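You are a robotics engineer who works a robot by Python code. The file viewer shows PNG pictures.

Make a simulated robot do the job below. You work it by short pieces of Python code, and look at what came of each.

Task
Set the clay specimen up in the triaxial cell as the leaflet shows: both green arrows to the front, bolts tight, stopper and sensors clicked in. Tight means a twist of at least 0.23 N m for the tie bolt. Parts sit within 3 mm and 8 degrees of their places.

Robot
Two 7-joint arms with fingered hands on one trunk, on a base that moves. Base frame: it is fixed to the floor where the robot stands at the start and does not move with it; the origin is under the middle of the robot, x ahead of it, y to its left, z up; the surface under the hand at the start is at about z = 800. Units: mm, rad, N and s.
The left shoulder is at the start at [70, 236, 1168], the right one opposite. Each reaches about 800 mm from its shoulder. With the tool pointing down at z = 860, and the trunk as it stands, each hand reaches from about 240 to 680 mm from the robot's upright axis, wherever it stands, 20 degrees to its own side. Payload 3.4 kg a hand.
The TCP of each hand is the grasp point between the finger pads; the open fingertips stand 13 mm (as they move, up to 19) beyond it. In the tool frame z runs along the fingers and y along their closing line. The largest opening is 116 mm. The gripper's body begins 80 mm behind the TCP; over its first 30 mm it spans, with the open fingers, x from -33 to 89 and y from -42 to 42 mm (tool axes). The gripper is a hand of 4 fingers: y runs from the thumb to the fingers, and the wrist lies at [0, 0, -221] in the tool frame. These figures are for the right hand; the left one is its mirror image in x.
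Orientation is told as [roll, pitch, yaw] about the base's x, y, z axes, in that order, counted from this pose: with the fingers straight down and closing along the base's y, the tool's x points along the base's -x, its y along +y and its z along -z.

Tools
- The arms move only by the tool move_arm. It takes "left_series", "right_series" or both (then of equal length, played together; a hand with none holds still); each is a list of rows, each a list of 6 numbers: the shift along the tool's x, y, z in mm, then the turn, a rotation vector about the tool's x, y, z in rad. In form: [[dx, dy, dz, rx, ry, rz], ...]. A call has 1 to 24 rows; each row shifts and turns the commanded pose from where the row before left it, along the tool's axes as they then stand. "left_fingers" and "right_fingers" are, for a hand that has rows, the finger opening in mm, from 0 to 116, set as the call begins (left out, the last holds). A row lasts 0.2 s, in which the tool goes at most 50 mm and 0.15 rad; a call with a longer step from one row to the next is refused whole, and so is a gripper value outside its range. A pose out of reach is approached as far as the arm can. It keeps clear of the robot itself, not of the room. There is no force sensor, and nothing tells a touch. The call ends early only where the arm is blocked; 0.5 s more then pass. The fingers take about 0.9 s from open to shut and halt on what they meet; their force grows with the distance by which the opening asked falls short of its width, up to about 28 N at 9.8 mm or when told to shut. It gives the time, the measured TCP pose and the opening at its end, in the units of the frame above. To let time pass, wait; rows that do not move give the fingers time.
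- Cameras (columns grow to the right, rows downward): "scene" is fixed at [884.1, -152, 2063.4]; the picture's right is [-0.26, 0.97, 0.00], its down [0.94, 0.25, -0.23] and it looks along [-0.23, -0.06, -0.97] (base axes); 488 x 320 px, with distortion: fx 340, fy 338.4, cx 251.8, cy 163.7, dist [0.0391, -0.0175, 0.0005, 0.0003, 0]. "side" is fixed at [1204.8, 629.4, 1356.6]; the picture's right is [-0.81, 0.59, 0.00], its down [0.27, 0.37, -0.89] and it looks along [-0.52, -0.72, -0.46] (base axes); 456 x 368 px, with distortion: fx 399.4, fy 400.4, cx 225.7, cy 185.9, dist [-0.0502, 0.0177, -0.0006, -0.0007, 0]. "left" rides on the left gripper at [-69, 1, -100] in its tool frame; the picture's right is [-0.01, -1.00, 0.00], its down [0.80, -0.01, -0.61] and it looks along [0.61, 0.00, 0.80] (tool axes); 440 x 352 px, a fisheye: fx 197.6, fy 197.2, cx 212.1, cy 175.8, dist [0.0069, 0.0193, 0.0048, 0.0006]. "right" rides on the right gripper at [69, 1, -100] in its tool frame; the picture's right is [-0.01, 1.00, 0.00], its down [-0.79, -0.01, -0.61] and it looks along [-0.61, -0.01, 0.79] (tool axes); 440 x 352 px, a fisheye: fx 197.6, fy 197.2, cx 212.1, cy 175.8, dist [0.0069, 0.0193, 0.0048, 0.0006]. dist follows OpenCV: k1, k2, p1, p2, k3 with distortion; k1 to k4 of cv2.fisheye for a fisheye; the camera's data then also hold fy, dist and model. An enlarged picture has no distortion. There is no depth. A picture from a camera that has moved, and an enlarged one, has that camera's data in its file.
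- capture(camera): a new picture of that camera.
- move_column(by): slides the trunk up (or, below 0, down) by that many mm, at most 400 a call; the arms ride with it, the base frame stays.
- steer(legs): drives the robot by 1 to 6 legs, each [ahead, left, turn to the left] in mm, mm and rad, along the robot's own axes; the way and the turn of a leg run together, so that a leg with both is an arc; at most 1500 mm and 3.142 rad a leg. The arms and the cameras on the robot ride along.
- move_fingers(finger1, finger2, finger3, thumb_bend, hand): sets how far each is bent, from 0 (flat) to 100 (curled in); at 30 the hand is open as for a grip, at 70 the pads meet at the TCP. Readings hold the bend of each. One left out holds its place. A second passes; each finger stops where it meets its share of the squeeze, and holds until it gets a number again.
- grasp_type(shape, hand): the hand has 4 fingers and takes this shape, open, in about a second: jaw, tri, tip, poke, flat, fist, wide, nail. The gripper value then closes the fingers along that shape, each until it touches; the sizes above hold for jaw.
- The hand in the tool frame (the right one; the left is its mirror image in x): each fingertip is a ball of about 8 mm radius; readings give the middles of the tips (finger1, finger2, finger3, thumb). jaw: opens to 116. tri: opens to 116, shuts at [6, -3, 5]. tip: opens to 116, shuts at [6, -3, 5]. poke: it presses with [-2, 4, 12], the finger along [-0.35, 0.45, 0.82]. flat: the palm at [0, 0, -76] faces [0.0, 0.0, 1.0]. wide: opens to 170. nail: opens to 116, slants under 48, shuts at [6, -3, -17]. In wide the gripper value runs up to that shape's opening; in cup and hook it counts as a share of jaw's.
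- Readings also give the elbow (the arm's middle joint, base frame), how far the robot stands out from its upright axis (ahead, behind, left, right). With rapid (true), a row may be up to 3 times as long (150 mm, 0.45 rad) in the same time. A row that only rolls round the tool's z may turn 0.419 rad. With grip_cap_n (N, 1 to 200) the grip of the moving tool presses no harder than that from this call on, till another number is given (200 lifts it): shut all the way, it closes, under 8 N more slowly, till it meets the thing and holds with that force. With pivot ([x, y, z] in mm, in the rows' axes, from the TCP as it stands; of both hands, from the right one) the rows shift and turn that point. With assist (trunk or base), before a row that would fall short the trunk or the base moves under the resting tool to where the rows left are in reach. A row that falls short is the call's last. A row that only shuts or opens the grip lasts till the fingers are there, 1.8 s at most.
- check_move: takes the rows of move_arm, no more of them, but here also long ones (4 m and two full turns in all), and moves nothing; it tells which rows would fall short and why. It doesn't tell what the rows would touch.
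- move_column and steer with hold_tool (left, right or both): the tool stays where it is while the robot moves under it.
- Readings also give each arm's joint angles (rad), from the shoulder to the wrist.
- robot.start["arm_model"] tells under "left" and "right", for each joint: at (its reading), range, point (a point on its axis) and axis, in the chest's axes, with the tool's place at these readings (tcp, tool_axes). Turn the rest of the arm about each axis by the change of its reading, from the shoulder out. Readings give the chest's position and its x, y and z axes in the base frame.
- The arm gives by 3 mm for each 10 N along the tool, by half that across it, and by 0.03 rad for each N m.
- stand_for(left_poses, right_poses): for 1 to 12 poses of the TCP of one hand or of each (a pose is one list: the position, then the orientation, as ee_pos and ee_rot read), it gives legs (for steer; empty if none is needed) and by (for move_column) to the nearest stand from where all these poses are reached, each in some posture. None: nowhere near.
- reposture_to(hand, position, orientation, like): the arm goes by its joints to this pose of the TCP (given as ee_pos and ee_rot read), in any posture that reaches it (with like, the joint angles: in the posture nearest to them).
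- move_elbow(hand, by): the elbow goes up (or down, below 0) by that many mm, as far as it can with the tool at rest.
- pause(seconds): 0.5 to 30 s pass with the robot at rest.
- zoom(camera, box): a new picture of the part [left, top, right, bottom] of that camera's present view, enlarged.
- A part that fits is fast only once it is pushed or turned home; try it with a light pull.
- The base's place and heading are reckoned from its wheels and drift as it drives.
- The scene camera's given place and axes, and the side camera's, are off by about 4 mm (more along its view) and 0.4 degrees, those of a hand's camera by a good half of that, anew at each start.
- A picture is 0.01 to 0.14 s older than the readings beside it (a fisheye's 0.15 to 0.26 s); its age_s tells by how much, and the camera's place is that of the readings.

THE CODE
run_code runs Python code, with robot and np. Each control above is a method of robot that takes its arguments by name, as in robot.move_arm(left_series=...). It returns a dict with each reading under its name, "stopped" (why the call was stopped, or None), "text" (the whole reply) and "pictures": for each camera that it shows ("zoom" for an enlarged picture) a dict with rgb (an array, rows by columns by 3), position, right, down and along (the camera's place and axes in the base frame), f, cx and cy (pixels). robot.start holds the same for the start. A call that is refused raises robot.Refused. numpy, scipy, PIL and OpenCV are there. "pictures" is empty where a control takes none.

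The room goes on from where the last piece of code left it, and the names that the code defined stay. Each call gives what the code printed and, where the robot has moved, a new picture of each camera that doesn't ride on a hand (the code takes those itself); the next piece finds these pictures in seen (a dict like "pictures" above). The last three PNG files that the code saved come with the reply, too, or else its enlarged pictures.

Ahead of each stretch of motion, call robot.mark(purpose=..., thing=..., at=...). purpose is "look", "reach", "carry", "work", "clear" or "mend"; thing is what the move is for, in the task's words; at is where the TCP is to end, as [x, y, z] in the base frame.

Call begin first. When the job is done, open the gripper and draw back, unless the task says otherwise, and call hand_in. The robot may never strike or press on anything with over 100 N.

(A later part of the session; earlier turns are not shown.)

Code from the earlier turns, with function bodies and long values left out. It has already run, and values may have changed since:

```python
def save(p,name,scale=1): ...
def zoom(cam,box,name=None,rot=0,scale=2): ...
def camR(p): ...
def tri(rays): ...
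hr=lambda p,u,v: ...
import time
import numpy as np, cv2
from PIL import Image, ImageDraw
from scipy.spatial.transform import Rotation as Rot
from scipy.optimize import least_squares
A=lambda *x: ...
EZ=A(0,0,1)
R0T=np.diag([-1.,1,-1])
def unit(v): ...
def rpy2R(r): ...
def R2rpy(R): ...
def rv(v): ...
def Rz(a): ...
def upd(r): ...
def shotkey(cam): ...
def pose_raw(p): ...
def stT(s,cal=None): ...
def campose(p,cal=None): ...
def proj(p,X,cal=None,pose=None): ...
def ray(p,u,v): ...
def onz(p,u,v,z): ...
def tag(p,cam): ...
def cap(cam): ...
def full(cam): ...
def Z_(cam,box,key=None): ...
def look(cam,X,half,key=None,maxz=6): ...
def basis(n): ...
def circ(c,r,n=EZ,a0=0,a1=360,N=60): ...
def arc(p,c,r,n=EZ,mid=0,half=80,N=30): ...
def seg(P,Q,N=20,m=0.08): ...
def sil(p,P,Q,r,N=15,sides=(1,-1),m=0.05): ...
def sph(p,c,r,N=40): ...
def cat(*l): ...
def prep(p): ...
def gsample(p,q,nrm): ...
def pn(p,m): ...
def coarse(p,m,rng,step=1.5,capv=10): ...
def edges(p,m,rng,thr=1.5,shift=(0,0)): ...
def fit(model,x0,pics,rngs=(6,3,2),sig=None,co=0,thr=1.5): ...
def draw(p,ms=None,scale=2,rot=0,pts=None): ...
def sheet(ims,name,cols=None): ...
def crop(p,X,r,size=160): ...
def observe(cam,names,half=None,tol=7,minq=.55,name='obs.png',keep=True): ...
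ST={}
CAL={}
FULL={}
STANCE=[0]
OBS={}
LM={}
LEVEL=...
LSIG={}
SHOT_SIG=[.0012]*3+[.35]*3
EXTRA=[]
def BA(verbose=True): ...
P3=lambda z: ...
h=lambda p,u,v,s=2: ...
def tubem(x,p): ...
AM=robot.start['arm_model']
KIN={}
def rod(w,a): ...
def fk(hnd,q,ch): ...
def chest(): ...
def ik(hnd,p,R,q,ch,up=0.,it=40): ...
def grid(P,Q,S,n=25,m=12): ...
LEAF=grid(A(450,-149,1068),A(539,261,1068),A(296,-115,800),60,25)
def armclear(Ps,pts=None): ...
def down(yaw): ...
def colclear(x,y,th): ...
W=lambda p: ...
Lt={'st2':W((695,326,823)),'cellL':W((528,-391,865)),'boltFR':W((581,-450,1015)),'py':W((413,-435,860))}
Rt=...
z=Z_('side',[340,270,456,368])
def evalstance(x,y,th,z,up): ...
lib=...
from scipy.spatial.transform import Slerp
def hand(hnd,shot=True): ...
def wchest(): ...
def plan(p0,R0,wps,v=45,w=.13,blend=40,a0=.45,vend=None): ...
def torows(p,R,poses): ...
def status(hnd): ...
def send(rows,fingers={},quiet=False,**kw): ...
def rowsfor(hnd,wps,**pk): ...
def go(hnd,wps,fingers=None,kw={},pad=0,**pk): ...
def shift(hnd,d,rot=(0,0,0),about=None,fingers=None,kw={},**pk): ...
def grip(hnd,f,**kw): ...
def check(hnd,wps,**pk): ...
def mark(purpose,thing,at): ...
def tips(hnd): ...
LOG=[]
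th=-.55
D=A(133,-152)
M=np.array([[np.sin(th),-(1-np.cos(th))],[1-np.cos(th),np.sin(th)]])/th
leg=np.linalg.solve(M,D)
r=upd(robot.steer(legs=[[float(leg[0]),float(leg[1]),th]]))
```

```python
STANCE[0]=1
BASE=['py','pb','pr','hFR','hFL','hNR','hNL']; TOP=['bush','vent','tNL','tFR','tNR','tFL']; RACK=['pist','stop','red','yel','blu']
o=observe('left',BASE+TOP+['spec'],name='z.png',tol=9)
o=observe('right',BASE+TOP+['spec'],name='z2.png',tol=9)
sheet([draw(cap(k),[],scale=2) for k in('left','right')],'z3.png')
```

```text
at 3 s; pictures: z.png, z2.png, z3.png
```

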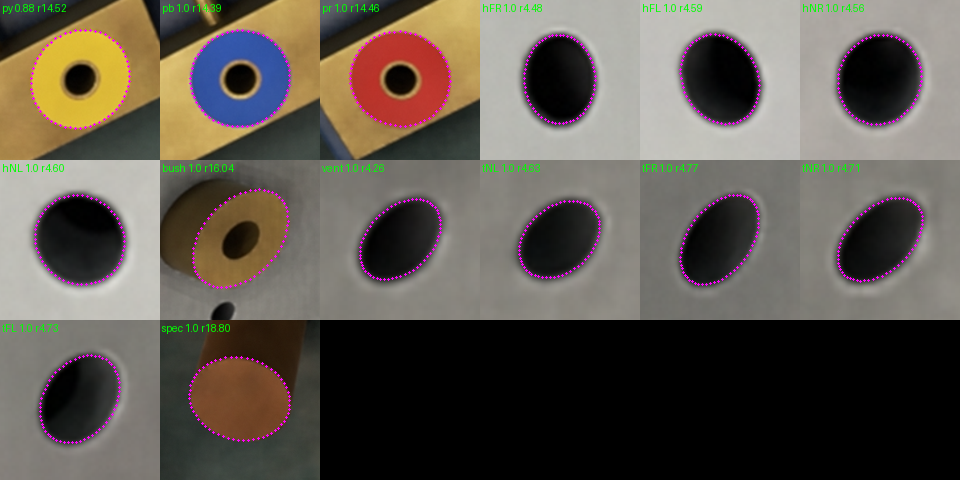

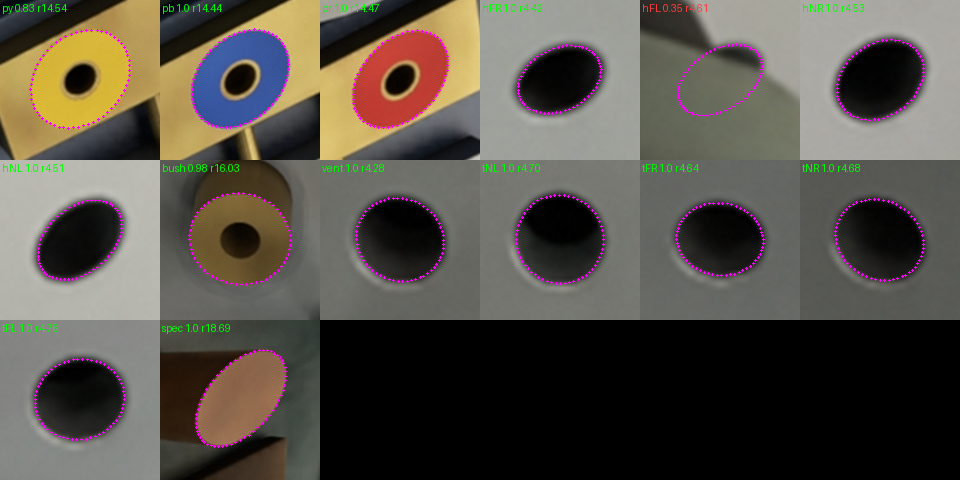

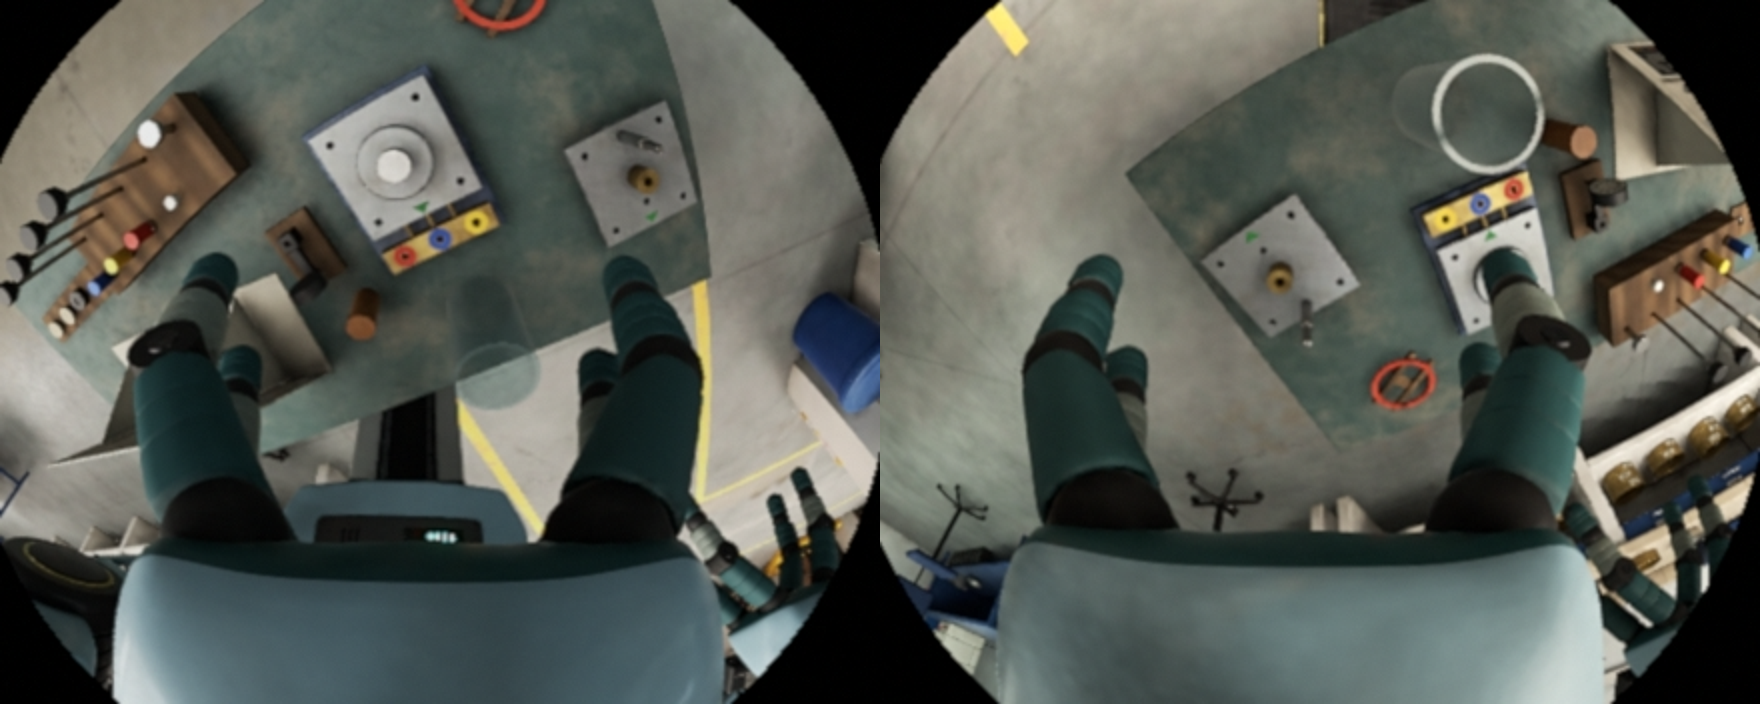

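```python
BA(2)
for n in LM: print(n,LM[n])
ims=[]
for k in('left','right'):
    for T in tips(k):
        p=look(k,T,16); ims.append(draw(p,[sph(p,T,8)],scale=1))
sheet(ims,'z.png',4)
```

```text
scene [-2.79 -4.11  3.37  2.03  1.14  0.72] +- [1.49 1.21 1.77 1.8  2.02 3.38]
side [-0.43  1.49  3.46  0.16  5.01  4.15] +- [0.91 1.66 1.39 2.14 2.   3.58]
left [ 2.93  1.2  -1.44  1.42  0.7  -0.53] +- [1.39 1.46 1.68 1.3  1.4  1.54]
right [ 3.12  0.48  1.56  0.53  0.88 -1.92] +- [1.38 1.47 1.64 1.46 1.57 1.66]
('left', 0, (473.5, -26.6, 1192.7)) [-2.33 -0.87 -1.   -0.11  0.03  0.58] +- [0.94 1.01 1.01 0.33 0.32 0.3 ]
('left', 1, (519.2, -423.4, 1192.9)) [ 2.27 -0.85  1.19  0.05 -0.11 -0.56] +- [0.98 1.   1.02 0.33 0.33 0.3 ]
('right', 0, (310.7, -268.8, 1185.5)) [ 0.4   0.43  0.64  0.1  -0.05  0.03] +- [0.97 0.96 1.   0.33 0.32 0.3 ]
('right', 1, (251.8, -544.2, 1185.8)) [-0.23  0.12 -0.77 -0.04  0.11  0.01] +- [0.99 0.96 1.02 0.33 0.33 0.3 ]
('st', 0) [-0. -0.  0.] +- [0.01 0.01 0.01]
('st', 1) [ 2.35 -2.85  4.33] +- [1.12 1.61 1.19]
scene rms 0.17 []
side rms 0.13 []
('right', 0, (310.7, -268.8, 1185.5)) rms 0.14 []
('left', 0, (473.5, -26.6, 1192.7)) rms 0.19 []
('left', 1, (519.2, -423.4, 1192.9)) rms 0.08 []
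('right', 1, (251.8, -544.2, 1185.8)) rms 0.06 []
py [ 412.73 -436.49  826.99]
pb [ 415.51 -386.45  826.91]
pr [ 418.19 -336.37  826.91]
hFR [ 580.66 -451.68  826.49]
hFL [ 586.86 -339.33  826.49]
hNR [ 468.4  -445.47  826.6 ]
hNL [ 474.58 -333.31  826.55]
ped [ 527.79 -392.56  857.01]
spec [ 380.37 -246.19  874.03]
bush [ 371.18 -654.67  848.89]
vent [ 333.1  -656.26  820.65]
tNL [ 312.75 -600.8   820.58]
tFR [ 429.65 -708.52  820.71]
tNR [ 317.49 -713.14  820.75]
tFL [ 424.97 -596.06  820.65]
cap [688.26 193.02 824.89]
st1 [689.65 258.66 819.54]
st2 [694.52 325.51 819.47]
pist [ 729.51 -202.74  896.34]
stop [ 659.63 -142.51  863.83]
red [659.86 -82.15 898.29]
yel [660.2  -22.08 898.23]
blu [660.51  38.05 898.21]
b1 [ 727.19 -139.16 1016.45]
b2 [ 730.24  -81.81 1016.58]
b3 [ 729.87  -22.47 1016.39]
b4 [ 730.24   37.76 1016.36]
at 3 s; pictures: z.png
```

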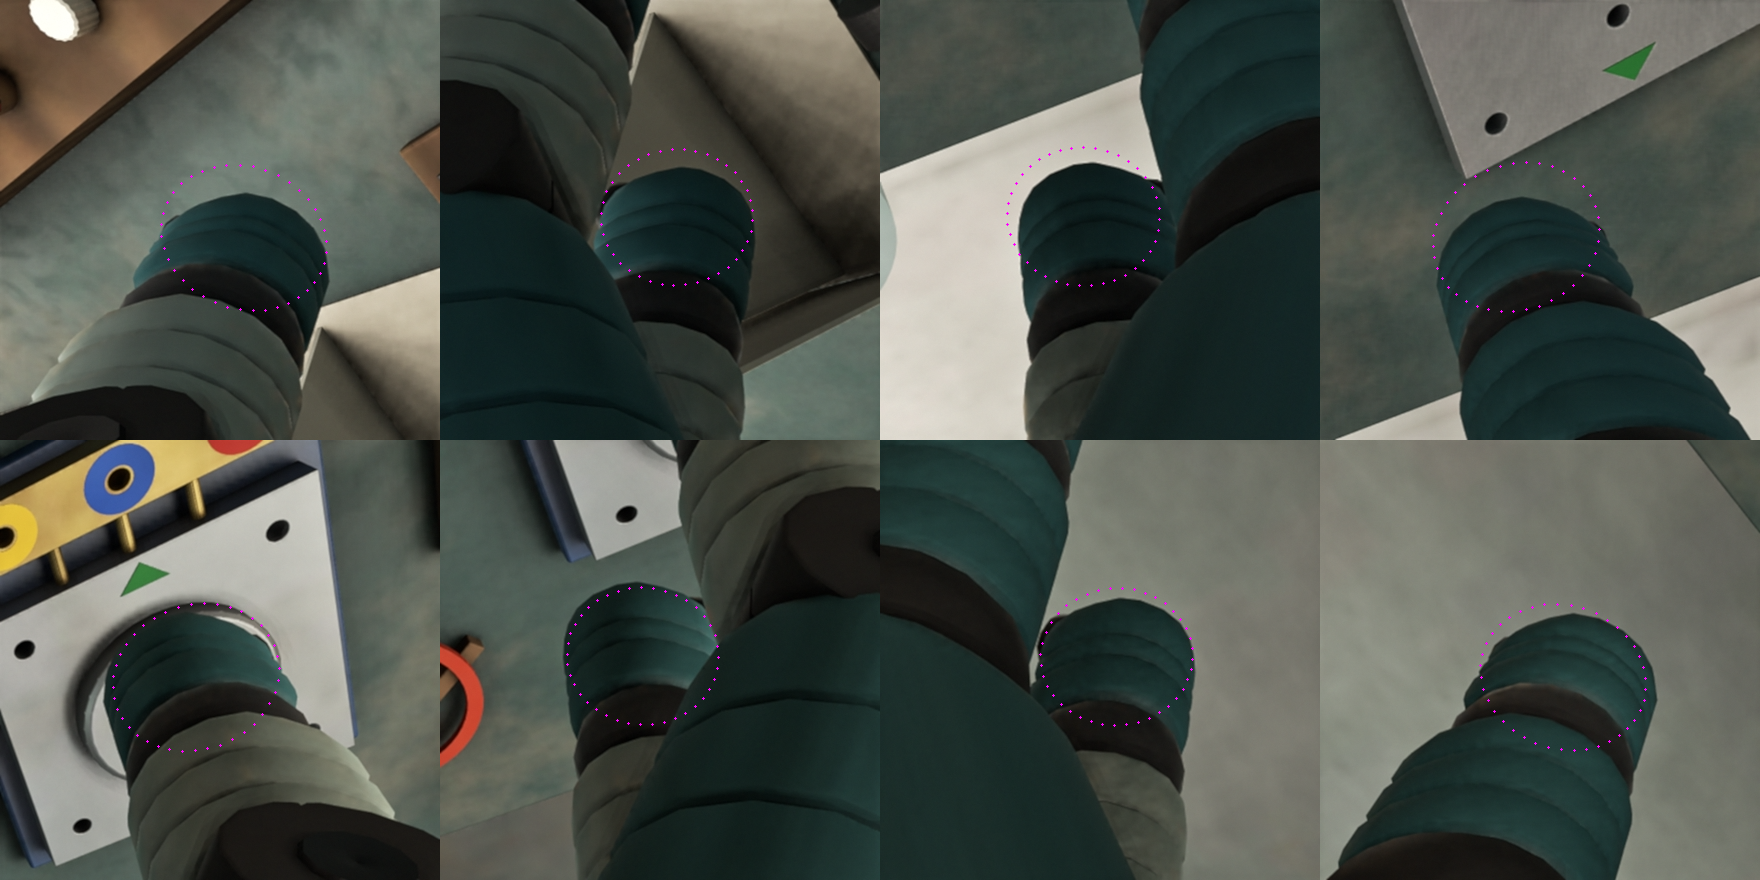

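```python
SHOT_SIG[:]=[.002]*3+[.4]*3
r=upd(robot.move_column(by=75.)); status('left'); status('right')
S=LM['st2']
wps=[(A(650,-130,1170),None),(A(S[0],S[1]-25,1080),None),(A(S[0],S[1],950),down(0))]
check('left',wps,blend=120)
go('left',wps,fingers=38,blend=120)
print(ST['left_fingertips'],ST['left_elbow'])
```

```text
left p [ 520.99 -426.84 1266.3 ] rpy [   3.    2. -556.] gap 115.7 elb [ 509. -149. 1361.] q [ 1.99 -0.01 -1.33  0.97 -1.33  1.99 -0.49] leaf 170 chestz 1243.2 t 4.2 
right p [ 256.51 -547.89 1258.7 ] rpy [   1.    3. -557.] gap 115.8 elb [ -49. -525. 1454.] q [ 0.27  2.42  0.29  2.09 -0.56  1.58  2.11] leaf 424 chestz 1243.2 t 4.2 
22 rows: every row is in reach
left fingertips at the last pose, as now bent (base frame): [[714.0, 394.0, 945.0], [676.0, 394.0, 946.0], [675.0, 262.0, 946.0], [713.0, 262.0, 946.0]]
left p [694.84 325.32 950.6 ] rpy [-2.  1.  0.] gap 37.2 elb [ 399.  274. 1231.] q [ 1.63  1.93 -1.83  1.28 -1.53  1.37 -1.66] leaf 81 chestz 1243.3 t 9.8 
[[-19.3, 26.9, 4.8], [19.2, 26.9, 5.4], [18.3, -27.1, 4.8], [-19.0, -26.5, 4.8]] [399.2, 276.2, 1235.1]
at 10 s; pictures: scene, side
```

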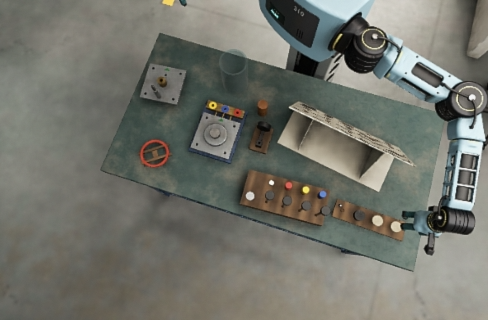

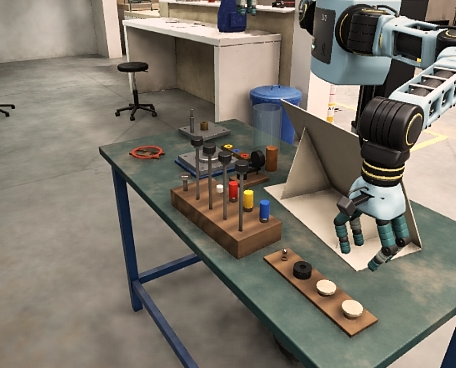

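```python
o=observe('left',['st2','st1','cap','blu','yel'],name='z.png',tol=6)
BA()
for n in('st1','st2','cap'): print(n,LM[n])
status('left')
def predict(hnd,poses,up=0.,pts=None,pr=True):
    q=A(*ST[hnd+'_joint angles']); ch=wchest(); k=KIN[hnd]; t,Rt,_,_=fk(hnd,q,ch); p,R=hand(hnd); off=t-p; cl=[]
    for P,Q in poses:
        q,e,Ps=ik(hnd,P+off,Q,q,ch,up=up,it=8 if up==0 else 14); cl.append(armclear(Ps,pts))
    if pr: print('min clr',round(min(cl)),'end clr',round(cl[-1]),'err',round(e,1),'elb',Ps[3].round(),'q',q)
    return q,Ps
p,R=hand('left'); ps=plan(p,R,[(A(*LM['st2'][:2],822),R)],v=15)
predict('left',ps); predict('left',ps,up=.1)
save(look('side',hand('left')[0]+EZ*60,170),'z2.png',2)
save(cap('left'),'z3.png',2)
```

```text
scene [-3.35 -3.74  4.62  2.3   0.45  4.21] +- [1.47 1.16 1.51 1.77 1.95 2.01]
side [-0.75  2.48  4.21 -0.76  3.33  7.78] +- [0.84 1.47 1.29 2.03 1.67 2.2 ]
left [ 2.77  0.66 -0.32  1.27  0.14 -0.69] +- [1.64 1.34 1.41 1.23 1.36 1.51]
right [ 2.37  0.01  2.56  1.91  1.73 -0.8 ] +- [1.67 1.6  1.56 1.18 1.34 1.46]
('left', 1, (695.2, 326.9, 950.6)) [-0.87  0.75  0.48 -0.06  0.11  0.02] +- [1.48 1.89 1.33 0.39 0.39 0.36]
('st', 0) [ 0. -0.  0.] +- [0.01 0.01 0.01]
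('st', 1) [ 1.66 -0.81  4.68] +- [0.71 0.69 1.46]
st1 [690.15 257.25 821.64]
st2 [695.08 323.87 821.55]
cap [688.76 191.94 826.95]
left p [693.86 327.57 950.62] rpy [-3.  2.  1.] gap 37.2 elb [ 398.  276. 1231.] q [ 1.63  1.93 -1.83  1.28 -1.53  1.37 -1.66] leaf 81 chestz 1243.3 t 9.8 
min clr 22 end clr 22 err 0.0 elb [ 462.  247. 1223.] q [ 1.48  1.64 -2.3   1.04 -1.07  0.89 -1.8 ]
min clr 26 end clr 26 err 0.0 elb [ 469.  243. 1230.] q [ 0.72  1.62 -1.62  1.04 -0.97  0.86 -1.83]
at 10 s; pictures: z.png, z2.png, z3.png
```

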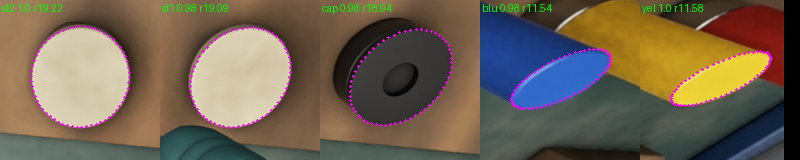

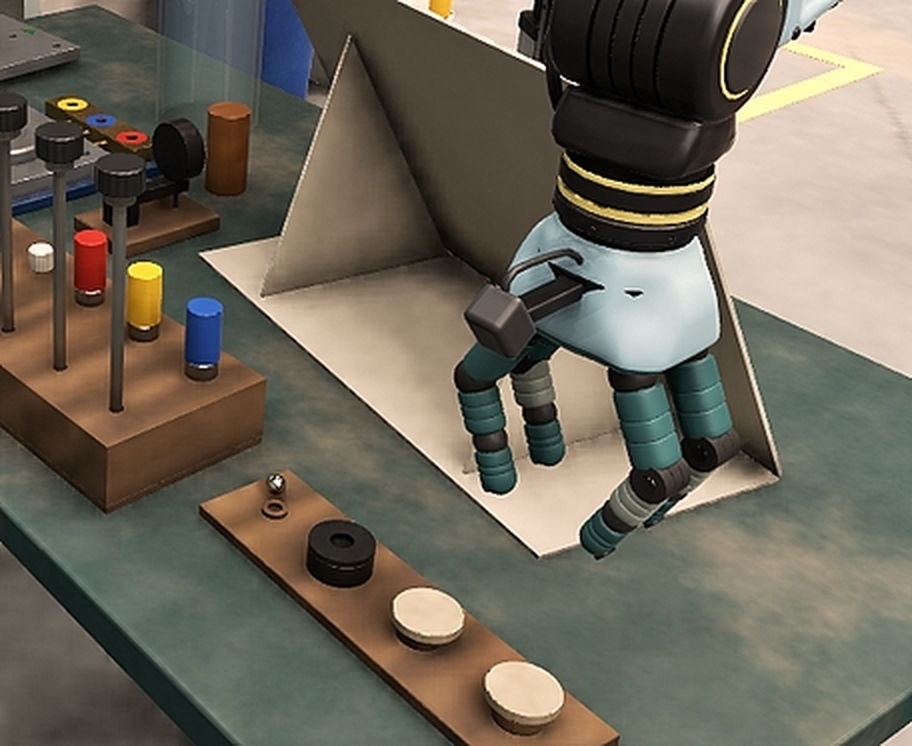

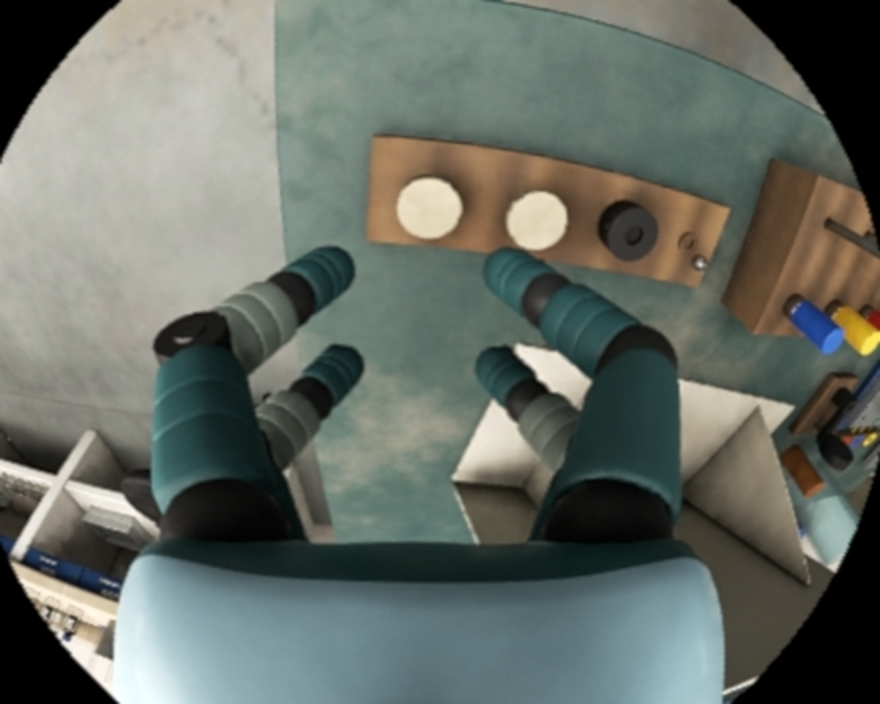

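```python
S=LM['st2']
go('left',[(A(S[0],S[1],852),down(0))],v=35)
o=observe('left',['st2','st1','cap'],name='z.png',tol=4)
BA()
for n in('st1','st2','cap'): print(n,LM[n])
status('left')
T=tips('left'); p=look('side',T.mean(0)-EZ*10,60); ims=[draw(p,[sph(p,t,8) for t in T],scale=2)]
ims.append(draw(look('side',A(540,270,1100),150),[],scale=2)); sheet(ims,'z2.png')
save(cap('left'),'z3.png',2)
```

```text
left p [695.13 325.06 852.4 ] rpy [-4.  2.  1.] gap 37.2 elb [ 438.  260. 1225.] q [ 1.59  1.75 -2.2   1.12 -1.27  1.02 -1.73] leaf 33 chestz 1243.3 t 11.2 
scene [-2.95 -5.27  4.67  2.43  3.12  0.16] +- [1.46 1.14 1.49 1.77 1.92 1.95]
side [ 0.72  1.85  4.65 -2.56  6.55  3.66] +- [0.81 1.45 1.28 2.02 1.62 2.13]
left [ 3.07  2.34  0.37  1.11 -1.25 -2.83] +- [1.59 1.3  1.32 1.22 1.35 1.49]
right [ 2.34 -1.16  1.86  0.95  3.1  -0.71] +- [1.66 1.58 1.54 1.16 1.32 1.46]
('left', 1, (696.4, 324.5, 852.4)) [-4.55  0.6   2.89 -0.46 -0.39  1.96] +- [1.75 1.99 1.44 0.32 0.3  0.32]
('st', 0) [-0. -0.  0.] +- [0.01 0.01 0.01]
('st', 1) [ 2.04 -0.89  5.62] +- [0.69 0.68 1.43]
st1 [692.66 257.89 819.43]
st2 [697.63 324.86 819.25]
cap [691.17 192.25 824.64]
left p [694.47 324.88 854.36] rpy [-9.  3.  5.] gap 37.2 elb [ 438.  260. 1225.] q [ 1.59  1.75 -2.2   1.12 -1.27  1.02 -1.73] leaf 33 chestz 1243.3 t 11.2
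at 11 s; pictures: scene, side, z.png, z2.png, z3.png
```

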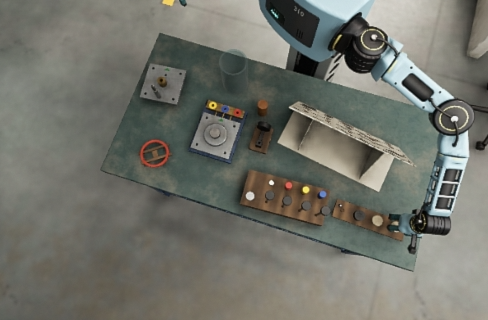

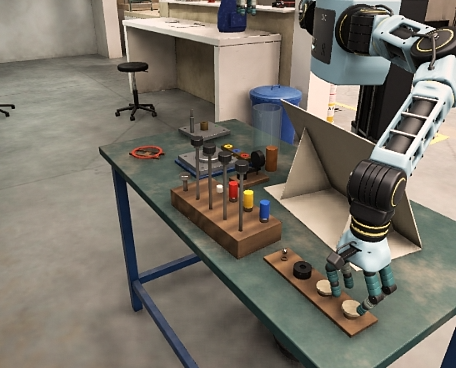

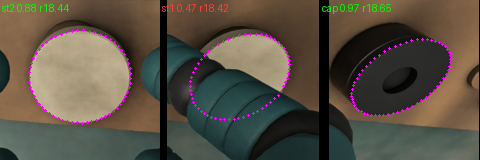

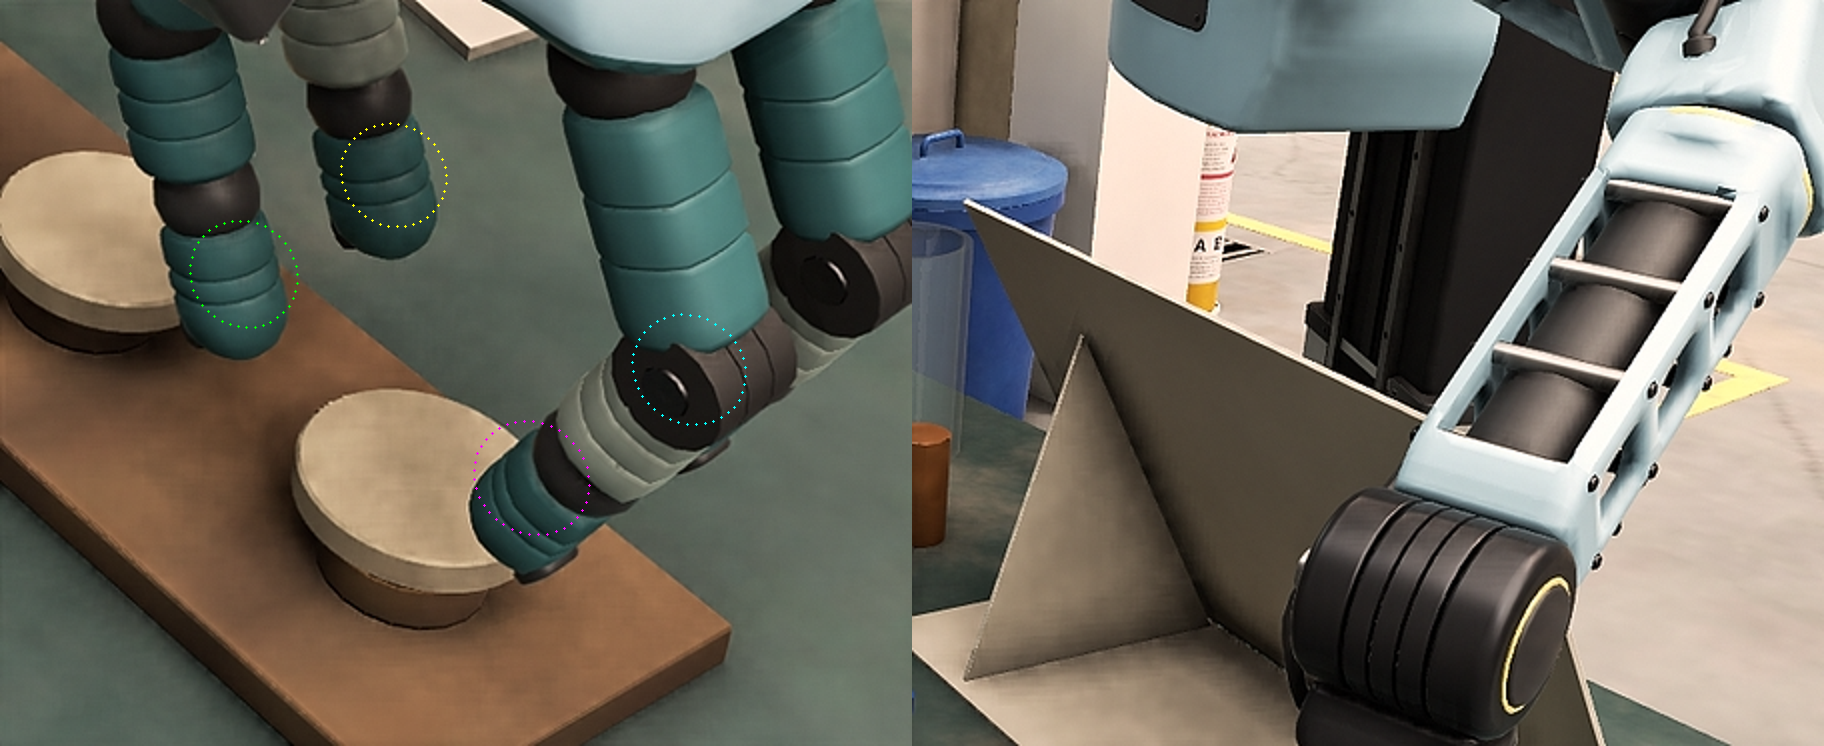

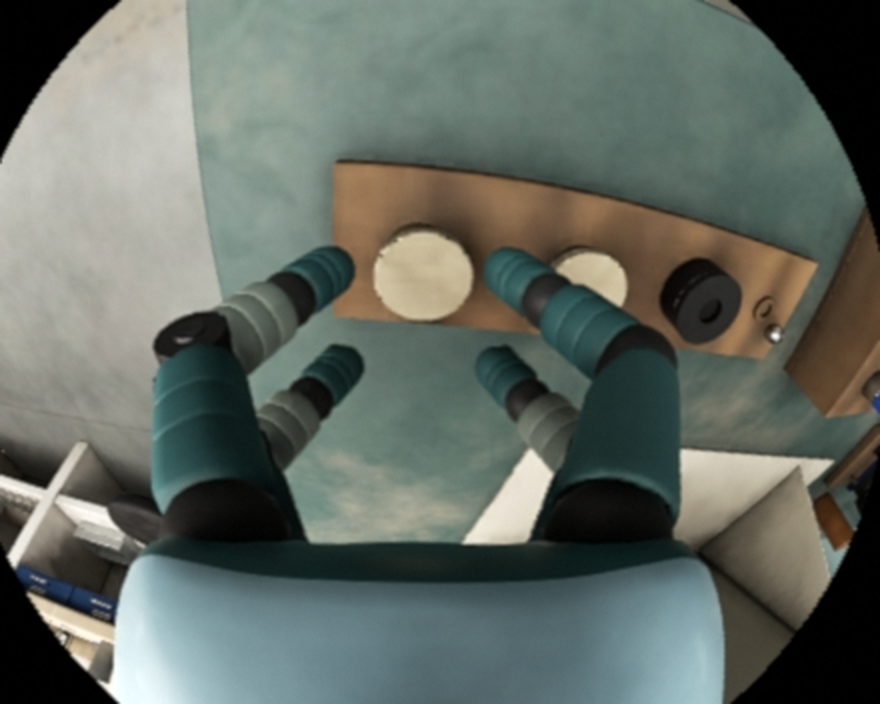

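```python
r=robot.capture(camera='left'); print(r.keys()); print(r['text']); p=r['pictures']['left']
pe=A(*ST['left_ee_pos']); Re=rpy2R(ST['left_ee_rot']); print(pe,ST['left_ee_rot'])
Rc,tc=pose_raw(p); print('cam in tool',Re.T@(tc-pe),Re.T@Rc)
for k,(q,uv) in OBS.items():
    if k[0]==shotkey('left'): print(k[1],q['t0'],q['R0'][:,2],uv,proj(q,LM[k[1]]))
for k in CAL:
    if not isinstance(k,str) and k[0]=='left':
        q=[v[0] for kk,v in OBS.items() if kk[0]==k][0]; Re=rpy2R(k[3]); print(k, Re.T@(q['t0']-A(*k[2])), Rot.from_matrix(Re.T@q['R0']).as_rotvec()*1000)
o=observe('left',['st2','cap'],name='z.png',tol=4,keep=False)
print({n:(v[2],v[3]) for n,v in o.items()})
print(LOG[-1])
```

```text
dict_keys(['stopped', 'text', 'taken', 'pictures'])
taken
[696.4 324.5 852.4] [-0.004, 0.002, -0.004]
cam in tool [-68.69   1.68 -98.95] [[-0.01  0.79  0.61]
 [-1.   -0.01 -0.  ]
 [ 0.   -0.61  0.79]]
st2 [765.3 326.3 951.2] [-0.61 -0.   -0.79] [209.68 207.71] [209.29 208.12]
cap [765.3 326.3 951.2] [-0.61 -0.   -0.79] [159.48 214.2 ] [160.32 214.2 ]
('left', 0, (473.5, -26.6, 1192.7), (0.0, 0.003, -0.001)) [-68.4    0.87 -99.71] [ -508.05   512.76 -1521.76]
('left', 1, (519.2, -423.4, 1192.9), (0.003, 0.002, -0.56)) [ -66.95    0.5  -101.43] [ -503.99   514.26 -1518.21]
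('left', 1, (695.2, 326.9, 950.6), (-0.002, 0.001, -0.004)) [-68.79   1.78 -99.57] [ -508.08   512.25 -1520.03]
('left', 1, (696.4, 324.5, 852.4), (-0.004, 0.002, -0.004)) [-68.69   1.68 -98.95] [ -511.4    511.94 -1518.27]
{'st2': (np.float64(18.960780094538766), array([0.04, 0.09])), 'cap': (np.float64(19.03941399233735), array([-0.08, -0.05]))}
time_s: 11.2
left_ee_pos: [696.4, 324.5, 852.4]
left_ee_rot: [-0.004, 0.002, -0.004]
left_finger_gap: 37.2
left_shape: jaw
left_bend: [57.0, 57.0, 57.0, 57.0]
left_fingertips: [[-19.3, 26.9, 4.8], [19.2, 26.9, 5.4], [18.3, -27.1, 4.8], [-19.0, -26.5, 4.8]]
left_joint angles: [1.587, 1.754, -2.203, 1.124, -1.272, 1.023, -1.73]
left_elbow: [439.3, 255.0, 1224.9]
right_ee_pos: [253.5, -542.1, 1261.3]
right_ee_rot: [-0.001, 0.002, -0.561]
right_finger_gap: 115.8
right_shape: jaw
right_bend: [30.0, 30.0, 30.0, 30.0]
right_fingertips: [[19.5, 66.5, 4.8], [-19.5, 66.5, 4.9], [-17.9, -65.5, 5.2], [19.3, -66.5, 4.5]]
right_joint angles: [0.262, 2.424, 0.284, 2.089, -0.565, 1.581, 2.105]
right_elbow: [-51.4, -523.1, 1453.4]
left joints allow a turn about the tool's z of: [1.222, -4.712]
trunk travel left (down, up): [-750.0, 190.0]
robot x, y, heading: [130.9, -151.7, -0.557]
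stands out: [361.0, 263.0, 770.0, 484.0]
chest position: [133.3, -150.1, 1243.3]
chest axes: [[0.8471, -0.5315, -0.001], [0.5315, 0.8471, -0.0013], [0.0016, 0.0005, 1.0]]
at 11 s; pictures: z.png
```

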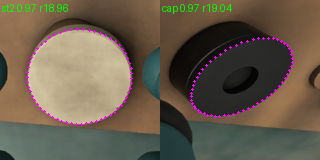

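```python
lib=r'''
SH={}   # shot -> (ee p, ee R, cam t, cam R)
NOM={}
for hnd,t,r_,d_,a_ in(('left',[-69,1,-100],[-.01,-1,0],[.80,-.01,-.61],[.61,0,.80]),('right',[69,1,-100],[-.01,1,0],[-.79,-.01,-.61],[-.61,-.01,.79])):
    NOM[hnd]=pose_raw(dict(position=t,right=r_,down=d_,along=a_))
NOM0=dict(NOM); MNT={}
def regshot(p):
    s=p['shot']
    if isinstance(s,str) or s in SH: return
    if 'R0' not in p: p['R0'],p['t0']=pose_raw(p)
    SH[s]=(A(*s[2]),rpy2R(s[3]),p['t0'],p['R0']); renom(s[0])
def renom(hnd):
    l=[v for k,v in SH.items() if k[0]==hnd]; R0,t0=NOM0[hnd]
    t=(sum(R.T@(tc-p) for p,R,tc,Rc in l)+8*t0)/(len(l)+8)
    w=sum(Rot.from_matrix(R0.T@R.T@Rc).as_rotvec() for p,R,tc,Rc in l)/(len(l)+.5)
    NOM[hnd]=(R0@rv(w),t); PRI.clear()
PRI={}
def shotprior(s):
    if s not in PRI:
        p,R=A(*s[2]),rpy2R(s[3])
        if s in SH:
            _,_,tc,Rc=SH[s]; Rn,tn=NOM[s[0]]; R=R@rv(.5*Rot.from_matrix(R.T@Rc@Rn.T).as_rotvec()); p=.5*(p+tc-R@tn)
        PRI[s]=(p,R)
    return PRI[s]
def toolpose(s,cal=None):
    cal=CAL if cal is None else cal
    p,R=shotprior(s); v=cal.get(s)
    if v is not None: p=p+v[3:]; R=rv(v[:3])@R
    Q,d=stT(s[1],cal); return Q@p+d,Q@R
def mount(hnd,cal=None):
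    cal=CAL if cal is None else cal
    R,t=NOM0[hnd]; v=cal.get(hnd,np.zeros(6)); return R@rv(v[:3]),t+R@v[3:]
def campose(p,cal=None):
    cal=CAL if cal is None else cal
    if p['cam'] in('left','right'):
        e,R=toolpose(p['shot'],cal); Rm,tm=mount(p['cam'],cal); return R@Rm,e+R@tm
    if 'R0' not in p: p['R0'],p['t0']=pose_raw(p)
    R,t=p['R0'],p['t0']; v=cal.get(p['cam'])
    if v is not None: t=t+R@v[3:]; R=R@rv(v[:3])
    return R,t
def tag(p,cam):
    p=dict(p); p['cam']=cam; p['shot']=shotkey(cam); p['R0'],p['t0']=pose_raw(p); regshot(p); return p
def hand(hnd): return toolpose(shotkey(hnd))
RAD={}   # (shot,name)->radius/distance
TOBS=[]  # (camera q, hand shot, point in tool frame, unit dir in camera, sigma)
RKNOWN={'st1':19.,'st2':19.,'cap':19.}
_observe=observe if '_observe' not in globals() else _observe
def observe(cam,names,keep=True,**kw):
    out=_observe(cam,names,keep=keep,**kw)
    if keep:
        for n,(q,uv,r,_) in out.items(): RAD[(q['shot'],n)]=r/np.linalg.norm(LM[n]-campose(q)[1])
    return out
def cdir(q,uv): return unit([(uv[0]-q['cx'])/q['f'],(uv[1]-q['cy'])/q['f'],1])
def BA(verbose=True,only=None):
    obs=[(k[1],q,uv) for k,(q,uv) in OBS.items() if k[1] in LM and (only is None or k[0] in only)]
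    tob=TOBS if only is None else []
    shots=sorted({o[1]['shot'] for o in obs if o[1]['cam'] in('left','right')}|{t[1] for t in tob}|{t[0]['shot'] for t in tob if t[0]['cam'] in('left','right')})
    names=sorted({o[0] for o in obs}); blocks=[]
    if only is None:
        for c in('scene','side'): blocks.append((c,A(.006,.006,.006,3.5,3.5,6)))
        for c in('left','right'): blocks.append((c,A(.005,.005,.005,2,2,3)))
        for s in sorted({s[1] for s in shots}): blocks.append((('st',s),A(.3,.3,3e-4) if s==0 else A(10,10,.02)))
    for s in shots: blocks.append((s,A(*SHOT_SIG)))
    x0=[];sg=[];idx={};i=0
    for k,s in blocks:
        idx[k]=slice(i,i+len(s)); i+=len(s); x0.append(CAL.get(k,np.zeros(len(s)))); sg.append(s)
    nc=i; sg=np.concatenate(sg); LX=np.array([LM[n] for n in names]); li={n:j for j,n in enumerate(names)}
    x0=np.concatenate(x0+([LX.ravel()] if only is None else [])); L0=x0[nc:].copy()
    groups={}
    for n,q,uv in obs: groups.setdefault(q['shot'],[]).append((n,q,uv))
    G=[]
    for s,l in groups.items():
        rr=np.array([RKNOWN[n]/RAD[(s,n)] if n in RKNOWN and (s,n) in RAD else 0 for n,_,_ in l])
        G.append((l[0][1],np.array([li[n] for n,_,_ in l]),np.array([cdir(q,uv) for _,q,uv in l]),np.array([LSIG.get(n,1.) for n,_,_ in l]),[n for n,_,_ in l],rr))
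    cache={}
    def cp(q,cal):
        s=q['shot']; key=(s,cal[q['cam']].tobytes())+(() if isinstance(s,str) else (cal[s].tobytes(),cal.get(('st',s[1]),EZ).tobytes()))
        if key not in cache: cache[key]=campose(q,cal)
        return cache[key]
    def tp(s,cal):
        key=('t',s,cal[s].tobytes(),cal.get(('st',s[1]),EZ).tobytes())
        if key not in cache: cache[key]=toolpose(s,cal)
        return cache[key]
    def parts(x):
        cal=dict(CAL); cal.update({k:x[s] for k,s in idx.items()}); X=x[nc:].reshape(-1,3) if only is None else LX; out=[];rad=[];tt=[]
        for q,j,d,w,_,rr in G:
            R,t=cp(q,cal); v=(X[j]-t)@R; D=np.linalg.norm(v,axis=1)[:,None]
            out.append(((v-d*D),(0.06+D*1.3e-4)*w[:,None])); m=rr>0
            rad.append((D[m,0]-rr[m])/(D[m,0]*(.004+D[m,0]*5e-6)))
        for q,s,P,d,sig in tob:
            R,t=cp(q,cal); e,Q=tp(s,cal); v=(e+Q@P-t)@R; tt.append((v-d*np.linalg.norm(v))/sig)
        return cal,X,out,rad,tt
    def res(x):
        cal,X,out,rad,tt=parts(x); r=np.concatenate([(e/s).ravel() for e,s in out]+rad+tt); r=np.sign(r)*np.sqrt(8*(np.sqrt(1+(r/2)**2)-1))
        ex=[]
        if only is None:
            for g in LEVEL:
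                z=np.array([X[li[n],2] for n in g if n in li])
                if len(z)>1: ex.append((z-z.mean())/(.1*LSIG.get(g[0],1.)))
            for fn in EXTRA: ex.append(fn(cal,{n:X[j] for n,j in li.items()}))
        return np.concatenate([r,x[:nc]/sg,(x[nc:]-L0)/30]+ex)
    o=least_squares(res,x0,x_scale=np.concatenate([np.minimum(sg,1),np.ones(len(L0))]),method='lm',xtol=1e-7,ftol=1e-7)
    cal,X,out,rad,tt=parts(o.x); CAL.update({k:cal[k].copy() for k in idx})
    for n,j in li.items(): LM[n]=X[j].copy()
    sd=np.sqrt(np.diag(np.linalg.inv(o.jac.T@o.jac)))
    if verbose:
        for k,s in idx.items():
            v=o.x[s].copy(); u=sd[s].copy()
            if len(v)==6: v[:3]*=1e3; u[:3]*=1e3
            else: v[2]*=1e3;u[2]*=1e3
            if verbose>1 or isinstance(k,str) or k in(shotkey('left'),shotkey('right'),('st',STANCE[0])): print(k if isinstance(k,str) else k[:3],v,'+-',u)
        for (q,j,d,w,ns,_),(e,s) in zip(G,out):
            m=np.linalg.norm(e,axis=1); bad=[(n,round(float(a),2)) for n,a,b in zip(ns,m,s[:,0]) if a>3.5*b]
            if verbose>1 or bad: print(q['shot'] if isinstance(q['shot'],str) else q['shot'][:3],'rms %.2f'%np.sqrt((m**2).mean()),bad)
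        if verbose>1 and tt: print('tips',[(t[0]['cam'],(r*t[4]).round(1).tolist()) for t,r in zip(tob,tt)]); print('rad',np.concatenate(rad))
def nomtips(hnd):
    T=np.array(ST[hnd+'_fingertips']); g=np.abs(T[:,1]).mean()*.5+.5*(ST[hnd+'_finger_gap']/2+8); return np.stack([np.sign(T[:,0])*19,np.sign(T[:,1])*g,np.full(4,5.)],1)
def tipobs(cam,hnd,which,slant,sig=.6,add=True,co=8):
    e,Q=hand(hnd); ims=[]
    for i in which:
        P=nomtips(hnd)[i]; T=e+Q@P; ax=Q@A(0,-np.sign(P[1])*np.sin(slant),np.cos(slant)); p=look(cam,T,18); t=campose(p)[1]; a,b,n=basis(t-T); m=np.degrees(np.arctan2(ax@b,ax@a))
        def mod(x,p):
            c=T+x[0]*a+x[1]*b; d=np.linalg.norm(t-c); r=x[2]; return circ(c+n*r*r/d,r*np.sqrt(1-r*r/d/d),n,m-80,m+80,40)
        k=p['f']/((T-t)@campose(p)[0][:,2])
        x,inf=fit(mod,[0,0,7.5],[p],sig=[10,10,.3],co=co*k*.8,rngs=(5,3,3)); c=T+x[0]*a+x[1]*b
        im=crop(p,c,10,220); ImageDraw.Draw(im).text((2,2),f"{cam}{i} {inf['inl']} r{x[2]:.2f}",fill=(255,255,0)); ims.append(im)
        if add: TOBS.append(({k_:p[k_] for k_ in('cam','shot','R0','t0')},shotkey(hnd),P,cdir(p,proj(p,c)),sig))
    return ims
'''
open('lib5.py','w').write(lib); exec(lib)
for k,(q,uv) in OBS.items(): regshot(q)
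for k in list(CAL):
    if not isinstance(k,str) and k[0]!='st': CAL.pop(k)
SHOT_SIG[:]=[.0015]*3+[.6]*3
o=observe('left',['st2','cap'],name=None,tol=4)
ims=tipobs('side','left',[2,3],.7)+tipobs('left','left',[0,1,2,3],.7,co=4)+tipobs('right','right',[0,1,2,3],.2,co=4,add=False)
sheet(ims,'z.png',5)
t=time.time(); BA(2); print(time.time()-t)
for n in('st1','st2','cap','hFR','spec'): print(n,LM[n])
status('left')
```

```text
scene [-3.24 -3.82  4.83  1.81  0.39  1.21] +- [1.38 1.15 1.4  1.51 1.73 1.37]
side [-0.32  2.61  4.12 -1.3   3.1   5.63] +- [0.79 1.37 1.19 1.6  1.03 1.48]
left [ 2.89  4.42  1.2   1.55  1.48 -2.63] +- [1.46 1.17 1.19 0.34 0.35 0.84]
right [ 7.4   2.23  0.86  0.56  3.17 -1.56] +- [1.48 1.44 1.37 0.84 1.   0.85]
('st', 0) [-0.   -0.01  0.02] +- [0.3 0.3 0.3]
('st', 1) [ 1.51 -0.46  5.17] +- [0.74 0.76 1.23]
('left', 0, (473.5, -26.6, 1192.7)) [-0.45 -1.17 -0.46 -0.26  0.14 -0.26] +- [1.03 1.23 1.17 0.53 0.52 0.38]
('left', 1, (519.2, -423.4, 1192.9)) [ 1.33 -0.41  0.02 -0.26 -0.99 -0.97] +- [1.14 1.21 0.97 0.52 0.51 0.45]
('left', 1, (695.2, 326.9, 950.6)) [ 0.78 -0.07 -0.31  0.62  0.97 -1.5 ] +- [1.18 1.42 0.98 0.44 0.42 0.42]
('left', 1, (696.4, 324.5, 852.4)) [-1.67  0.51  1.26 -0.41 -0.21  2.61] +- [1.36 1.5  1.16 0.44 0.42 0.41]
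('right', 0, (310.7, -268.8, 1185.5)) [ 0.16  0.84  0.49  0.26 -0.17  0.1 ] +- [1.19 1.17 1.21 0.54 0.53 0.47]
('right', 1, (251.8, -544.2, 1185.8)) [ 0.04  0.02 -0.45  0.05  0.22  0.12] +- [1.21 1.17 1.19 0.54 0.54 0.47]
scene rms 0.17 []
side rms 0.15 []
('right', 0, (310.7, -268.8, 1185.5)) rms 0.14 []
('left', 0, (473.5, -26.6, 1192.7)) rms 0.19 []
('left', 1, (519.2, -423.4, 1192.9)) rms 0.08 []
('right', 1, (251.8, -544.2, 1185.8)) rms 0.05 []
('left', 1, (695.2, 326.9, 950.6)) rms 0.07 []
('left', 1, (696.4, 324.5, 852.4)) rms 0.08 []
tips [('side', [1.9, -1.7, -0.2]), ('side', [0.8, -1.6, 0.2]), ('left', [0.7, -0.8, 0.0]), ('left', [0.6, -0.4, 0.1]), ('left', [-0.8, -0.5, 0.2]), ('left', [-0.2, -0.8, -0.1])]
rad [-0.48 -0.83]
0.7816543579101562
st1 [690.54 257.61 822.13]
st2 [695.54 324.36 822.05]
cap [689.02 192.11 827.23]
hFR [ 580.73 -450.83  829.02]
spec [ 381.22 -245.6   876.36]
left p [694.2  325.74 854.52] rpy [-5.  3.  2.] gap 37.2 elb [ 438.  260. 1225.] q [ 1.59  1.75 -2.2   1.12 -1.27  1.02 -1.73] leaf 33 chestz 1243.3 t 11.2
at 11 s; pictures: z.png
```

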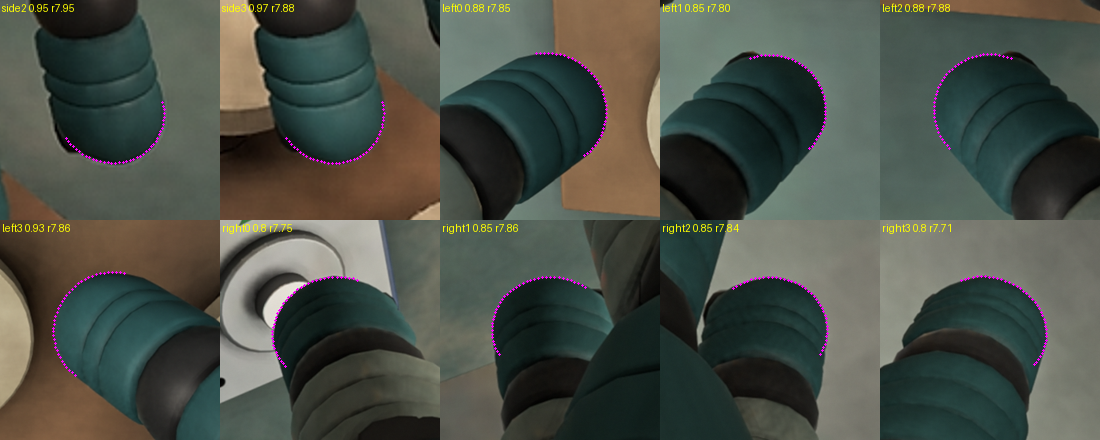

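```python
old=shotkey('left'); p0=look('left',LM['st2'],30); print(p0['age_s'])
r=upd(robot.pause(seconds=.5)); print(ST['left_ee_pos'],ST['left_ee_rot'],ST['left_fingertips'],ST['time_s'])
FULL.clear(); p1=look('left',LM['st2'],30); print(p1['position'],p0['position'])
o=observe('left',['st2','cap'],name='z.png',tol=4,keep=False); print({n:(v[2],v[3]) for n,v in o.items()})
```

```text
0.229
[696.3, 324.8, 852.5] [-0.004, 0.002, -0.004] [[-19.3, 26.9, 4.8], [19.2, 26.9, 5.4], [18.3, -27.1, 4.8], [-19.0, -26.5, 4.8]] 11.7
[765.1 326.5 951.3] [765.3 326.3 951.2]
{'st2': (np.float64(19.156583269257887), array([-0.43, -0.46])), 'cap': (np.float64(19.11800825164678), array([-0.41,  0.81]))}
at 12 s; pictures: scene, side, z.png
```

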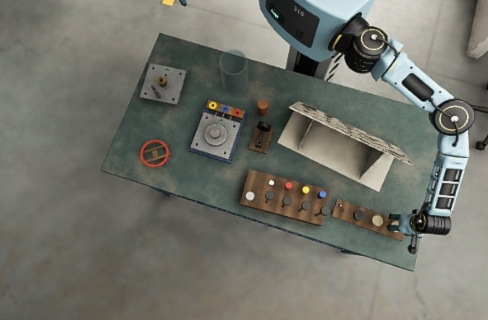

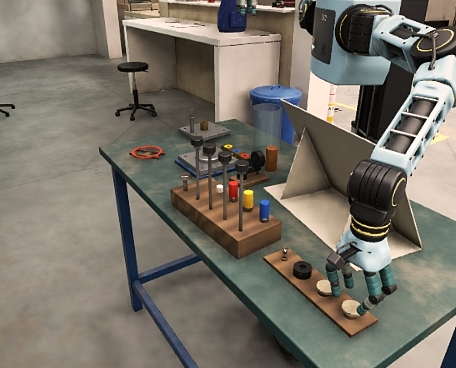

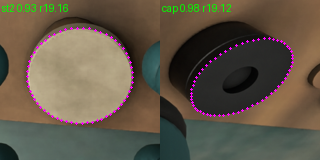

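```python
o=observe('left',['st2','cap'],name=None,tol=4)
for n in('st2','cap'):
    a=OBS[(old,n)]; b=OBS[(shotkey('left'),n)]
    print(n,np.round(cdir(*a)*1000,1),np.round(cdir(*b)*1000,1),19/RAD[(old,n)],19/RAD[(shotkey('left'),n)])
for k in [k for k in OBS if k[0]==old]: OBS.pop(k)
TOBS.clear()
ims=tipobs('side','left',[2,3],.7)+tipobs('left','left',[0,1,2,3],.7,co=4)
BA(2)
for n in('st1','st2','cap','hFR','spec'): print(n,LM[n])
status('left')
```

```text
st2 [  -1.1 -182.8  983.2] [  -1.2 -170.2  985.4] 151.90800372183392 148.27406672062838
cap [656.3 -92.  748.8] [665.8 -79.9 741.8] 201.8245517415256 198.40300670242934
scene [-3.92 -2.87  4.45  1.4  -0.39  3.46] +- [1.38 1.15 1.4  1.5  1.73 1.31]
side [-1.28  2.57  3.85 -0.63  2.69  7.04] +- [0.79 1.37 1.19 1.6  1.   1.45]
left [ 3.3   3.02 -0.06  1.74  0.83 -0.9 ] +- [1.46 1.17 1.19 0.32 0.32 0.76]
right [ 7.19  3.23  1.16  0.95  2.26 -0.32] +- [1.48 1.44 1.37 0.83 0.96 0.83]
('st', 0) [ 0.01 -0.    0.02] +- [0.3 0.3 0.3]
('st', 1) [ 1.39 -0.29  4.89] +- [0.74 0.76 1.23]
('left', 0, (473.5, -26.6, 1192.7)) [-1.13 -1.31 -0.51 -0.24  0.26  0.42] +- [1.03 1.23 1.17 0.53 0.52 0.38]
('left', 1, (519.2, -423.4, 1192.9)) [ 1.23  0.04  0.09 -0.16 -0.69 -0.63] +- [1.13 1.21 0.97 0.52 0.51 0.45]
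('left', 1, (695.2, 326.9, 950.6)) [-0.14  0.05 -0.02  0.38  0.85 -0.17] +- [1.18 1.42 0.98 0.44 0.42 0.41]
('left', 1, (696.3, 324.8, 852.5)) [ 0.19  0.09  0.77 -0.31 -0.53  0.39] +- [1.35 1.49 1.15 0.44 0.42 0.41]
('right', 0, (310.7, -268.8, 1185.5)) [ 0.1   0.55  0.36  0.26 -0.27  0.21] +- [1.19 1.17 1.21 0.54 0.53 0.47]
('right', 1, (251.8, -544.2, 1185.8)) [ 0.26  0.13 -0.3   0.1   0.36 -0.08] +- [1.21 1.17 1.19 0.54 0.54 0.47]
scene rms 0.17 []
side rms 0.14 []
('right', 0, (310.7, -268.8, 1185.5)) rms 0.14 []
('left', 0, (473.5, -26.6, 1192.7)) rms 0.19 []
('left', 1, (519.2, -423.4, 1192.9)) rms 0.07 []
('right', 1, (251.8, -544.2, 1185.8)) rms 0.05 []
('left', 1, (695.2, 326.9, 950.6)) rms 0.03 []
('left', 1, (696.3, 324.8, 852.5)) rms 0.02 []
tips [('side', [0.9, -0.2, -0.2]), ('side', [-0.3, -0.0, 0.1]), ('left', [0.3, -0.5, -0.0]), ('left', [0.3, 0.3, 0.0]), ('left', [-0.4, 0.3, 0.1]), ('left', [0.2, -0.5, -0.1])]
rad [-0.16 -0.46]
st1 [690.07 257.75 822.08]
st2 [695.02 324.43 822.03]
cap [688.64 192.37 827.3 ]
hFR [ 580.54 -449.78  828.25]
spec [ 381.24 -244.92  875.61]
left p [694.25 325.73 852.42] rpy [-3.  2.  1.] gap 37.2 elb [ 438.  261. 1225.] q [ 1.59  1.75 -2.2   1.12 -1.27  1.02 -1.73] leaf 33 chestz 1243.2 t 11.7
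at 12 s; pictures: 200_zoom.png, 201_zoom.png, 202_zoom.png
```

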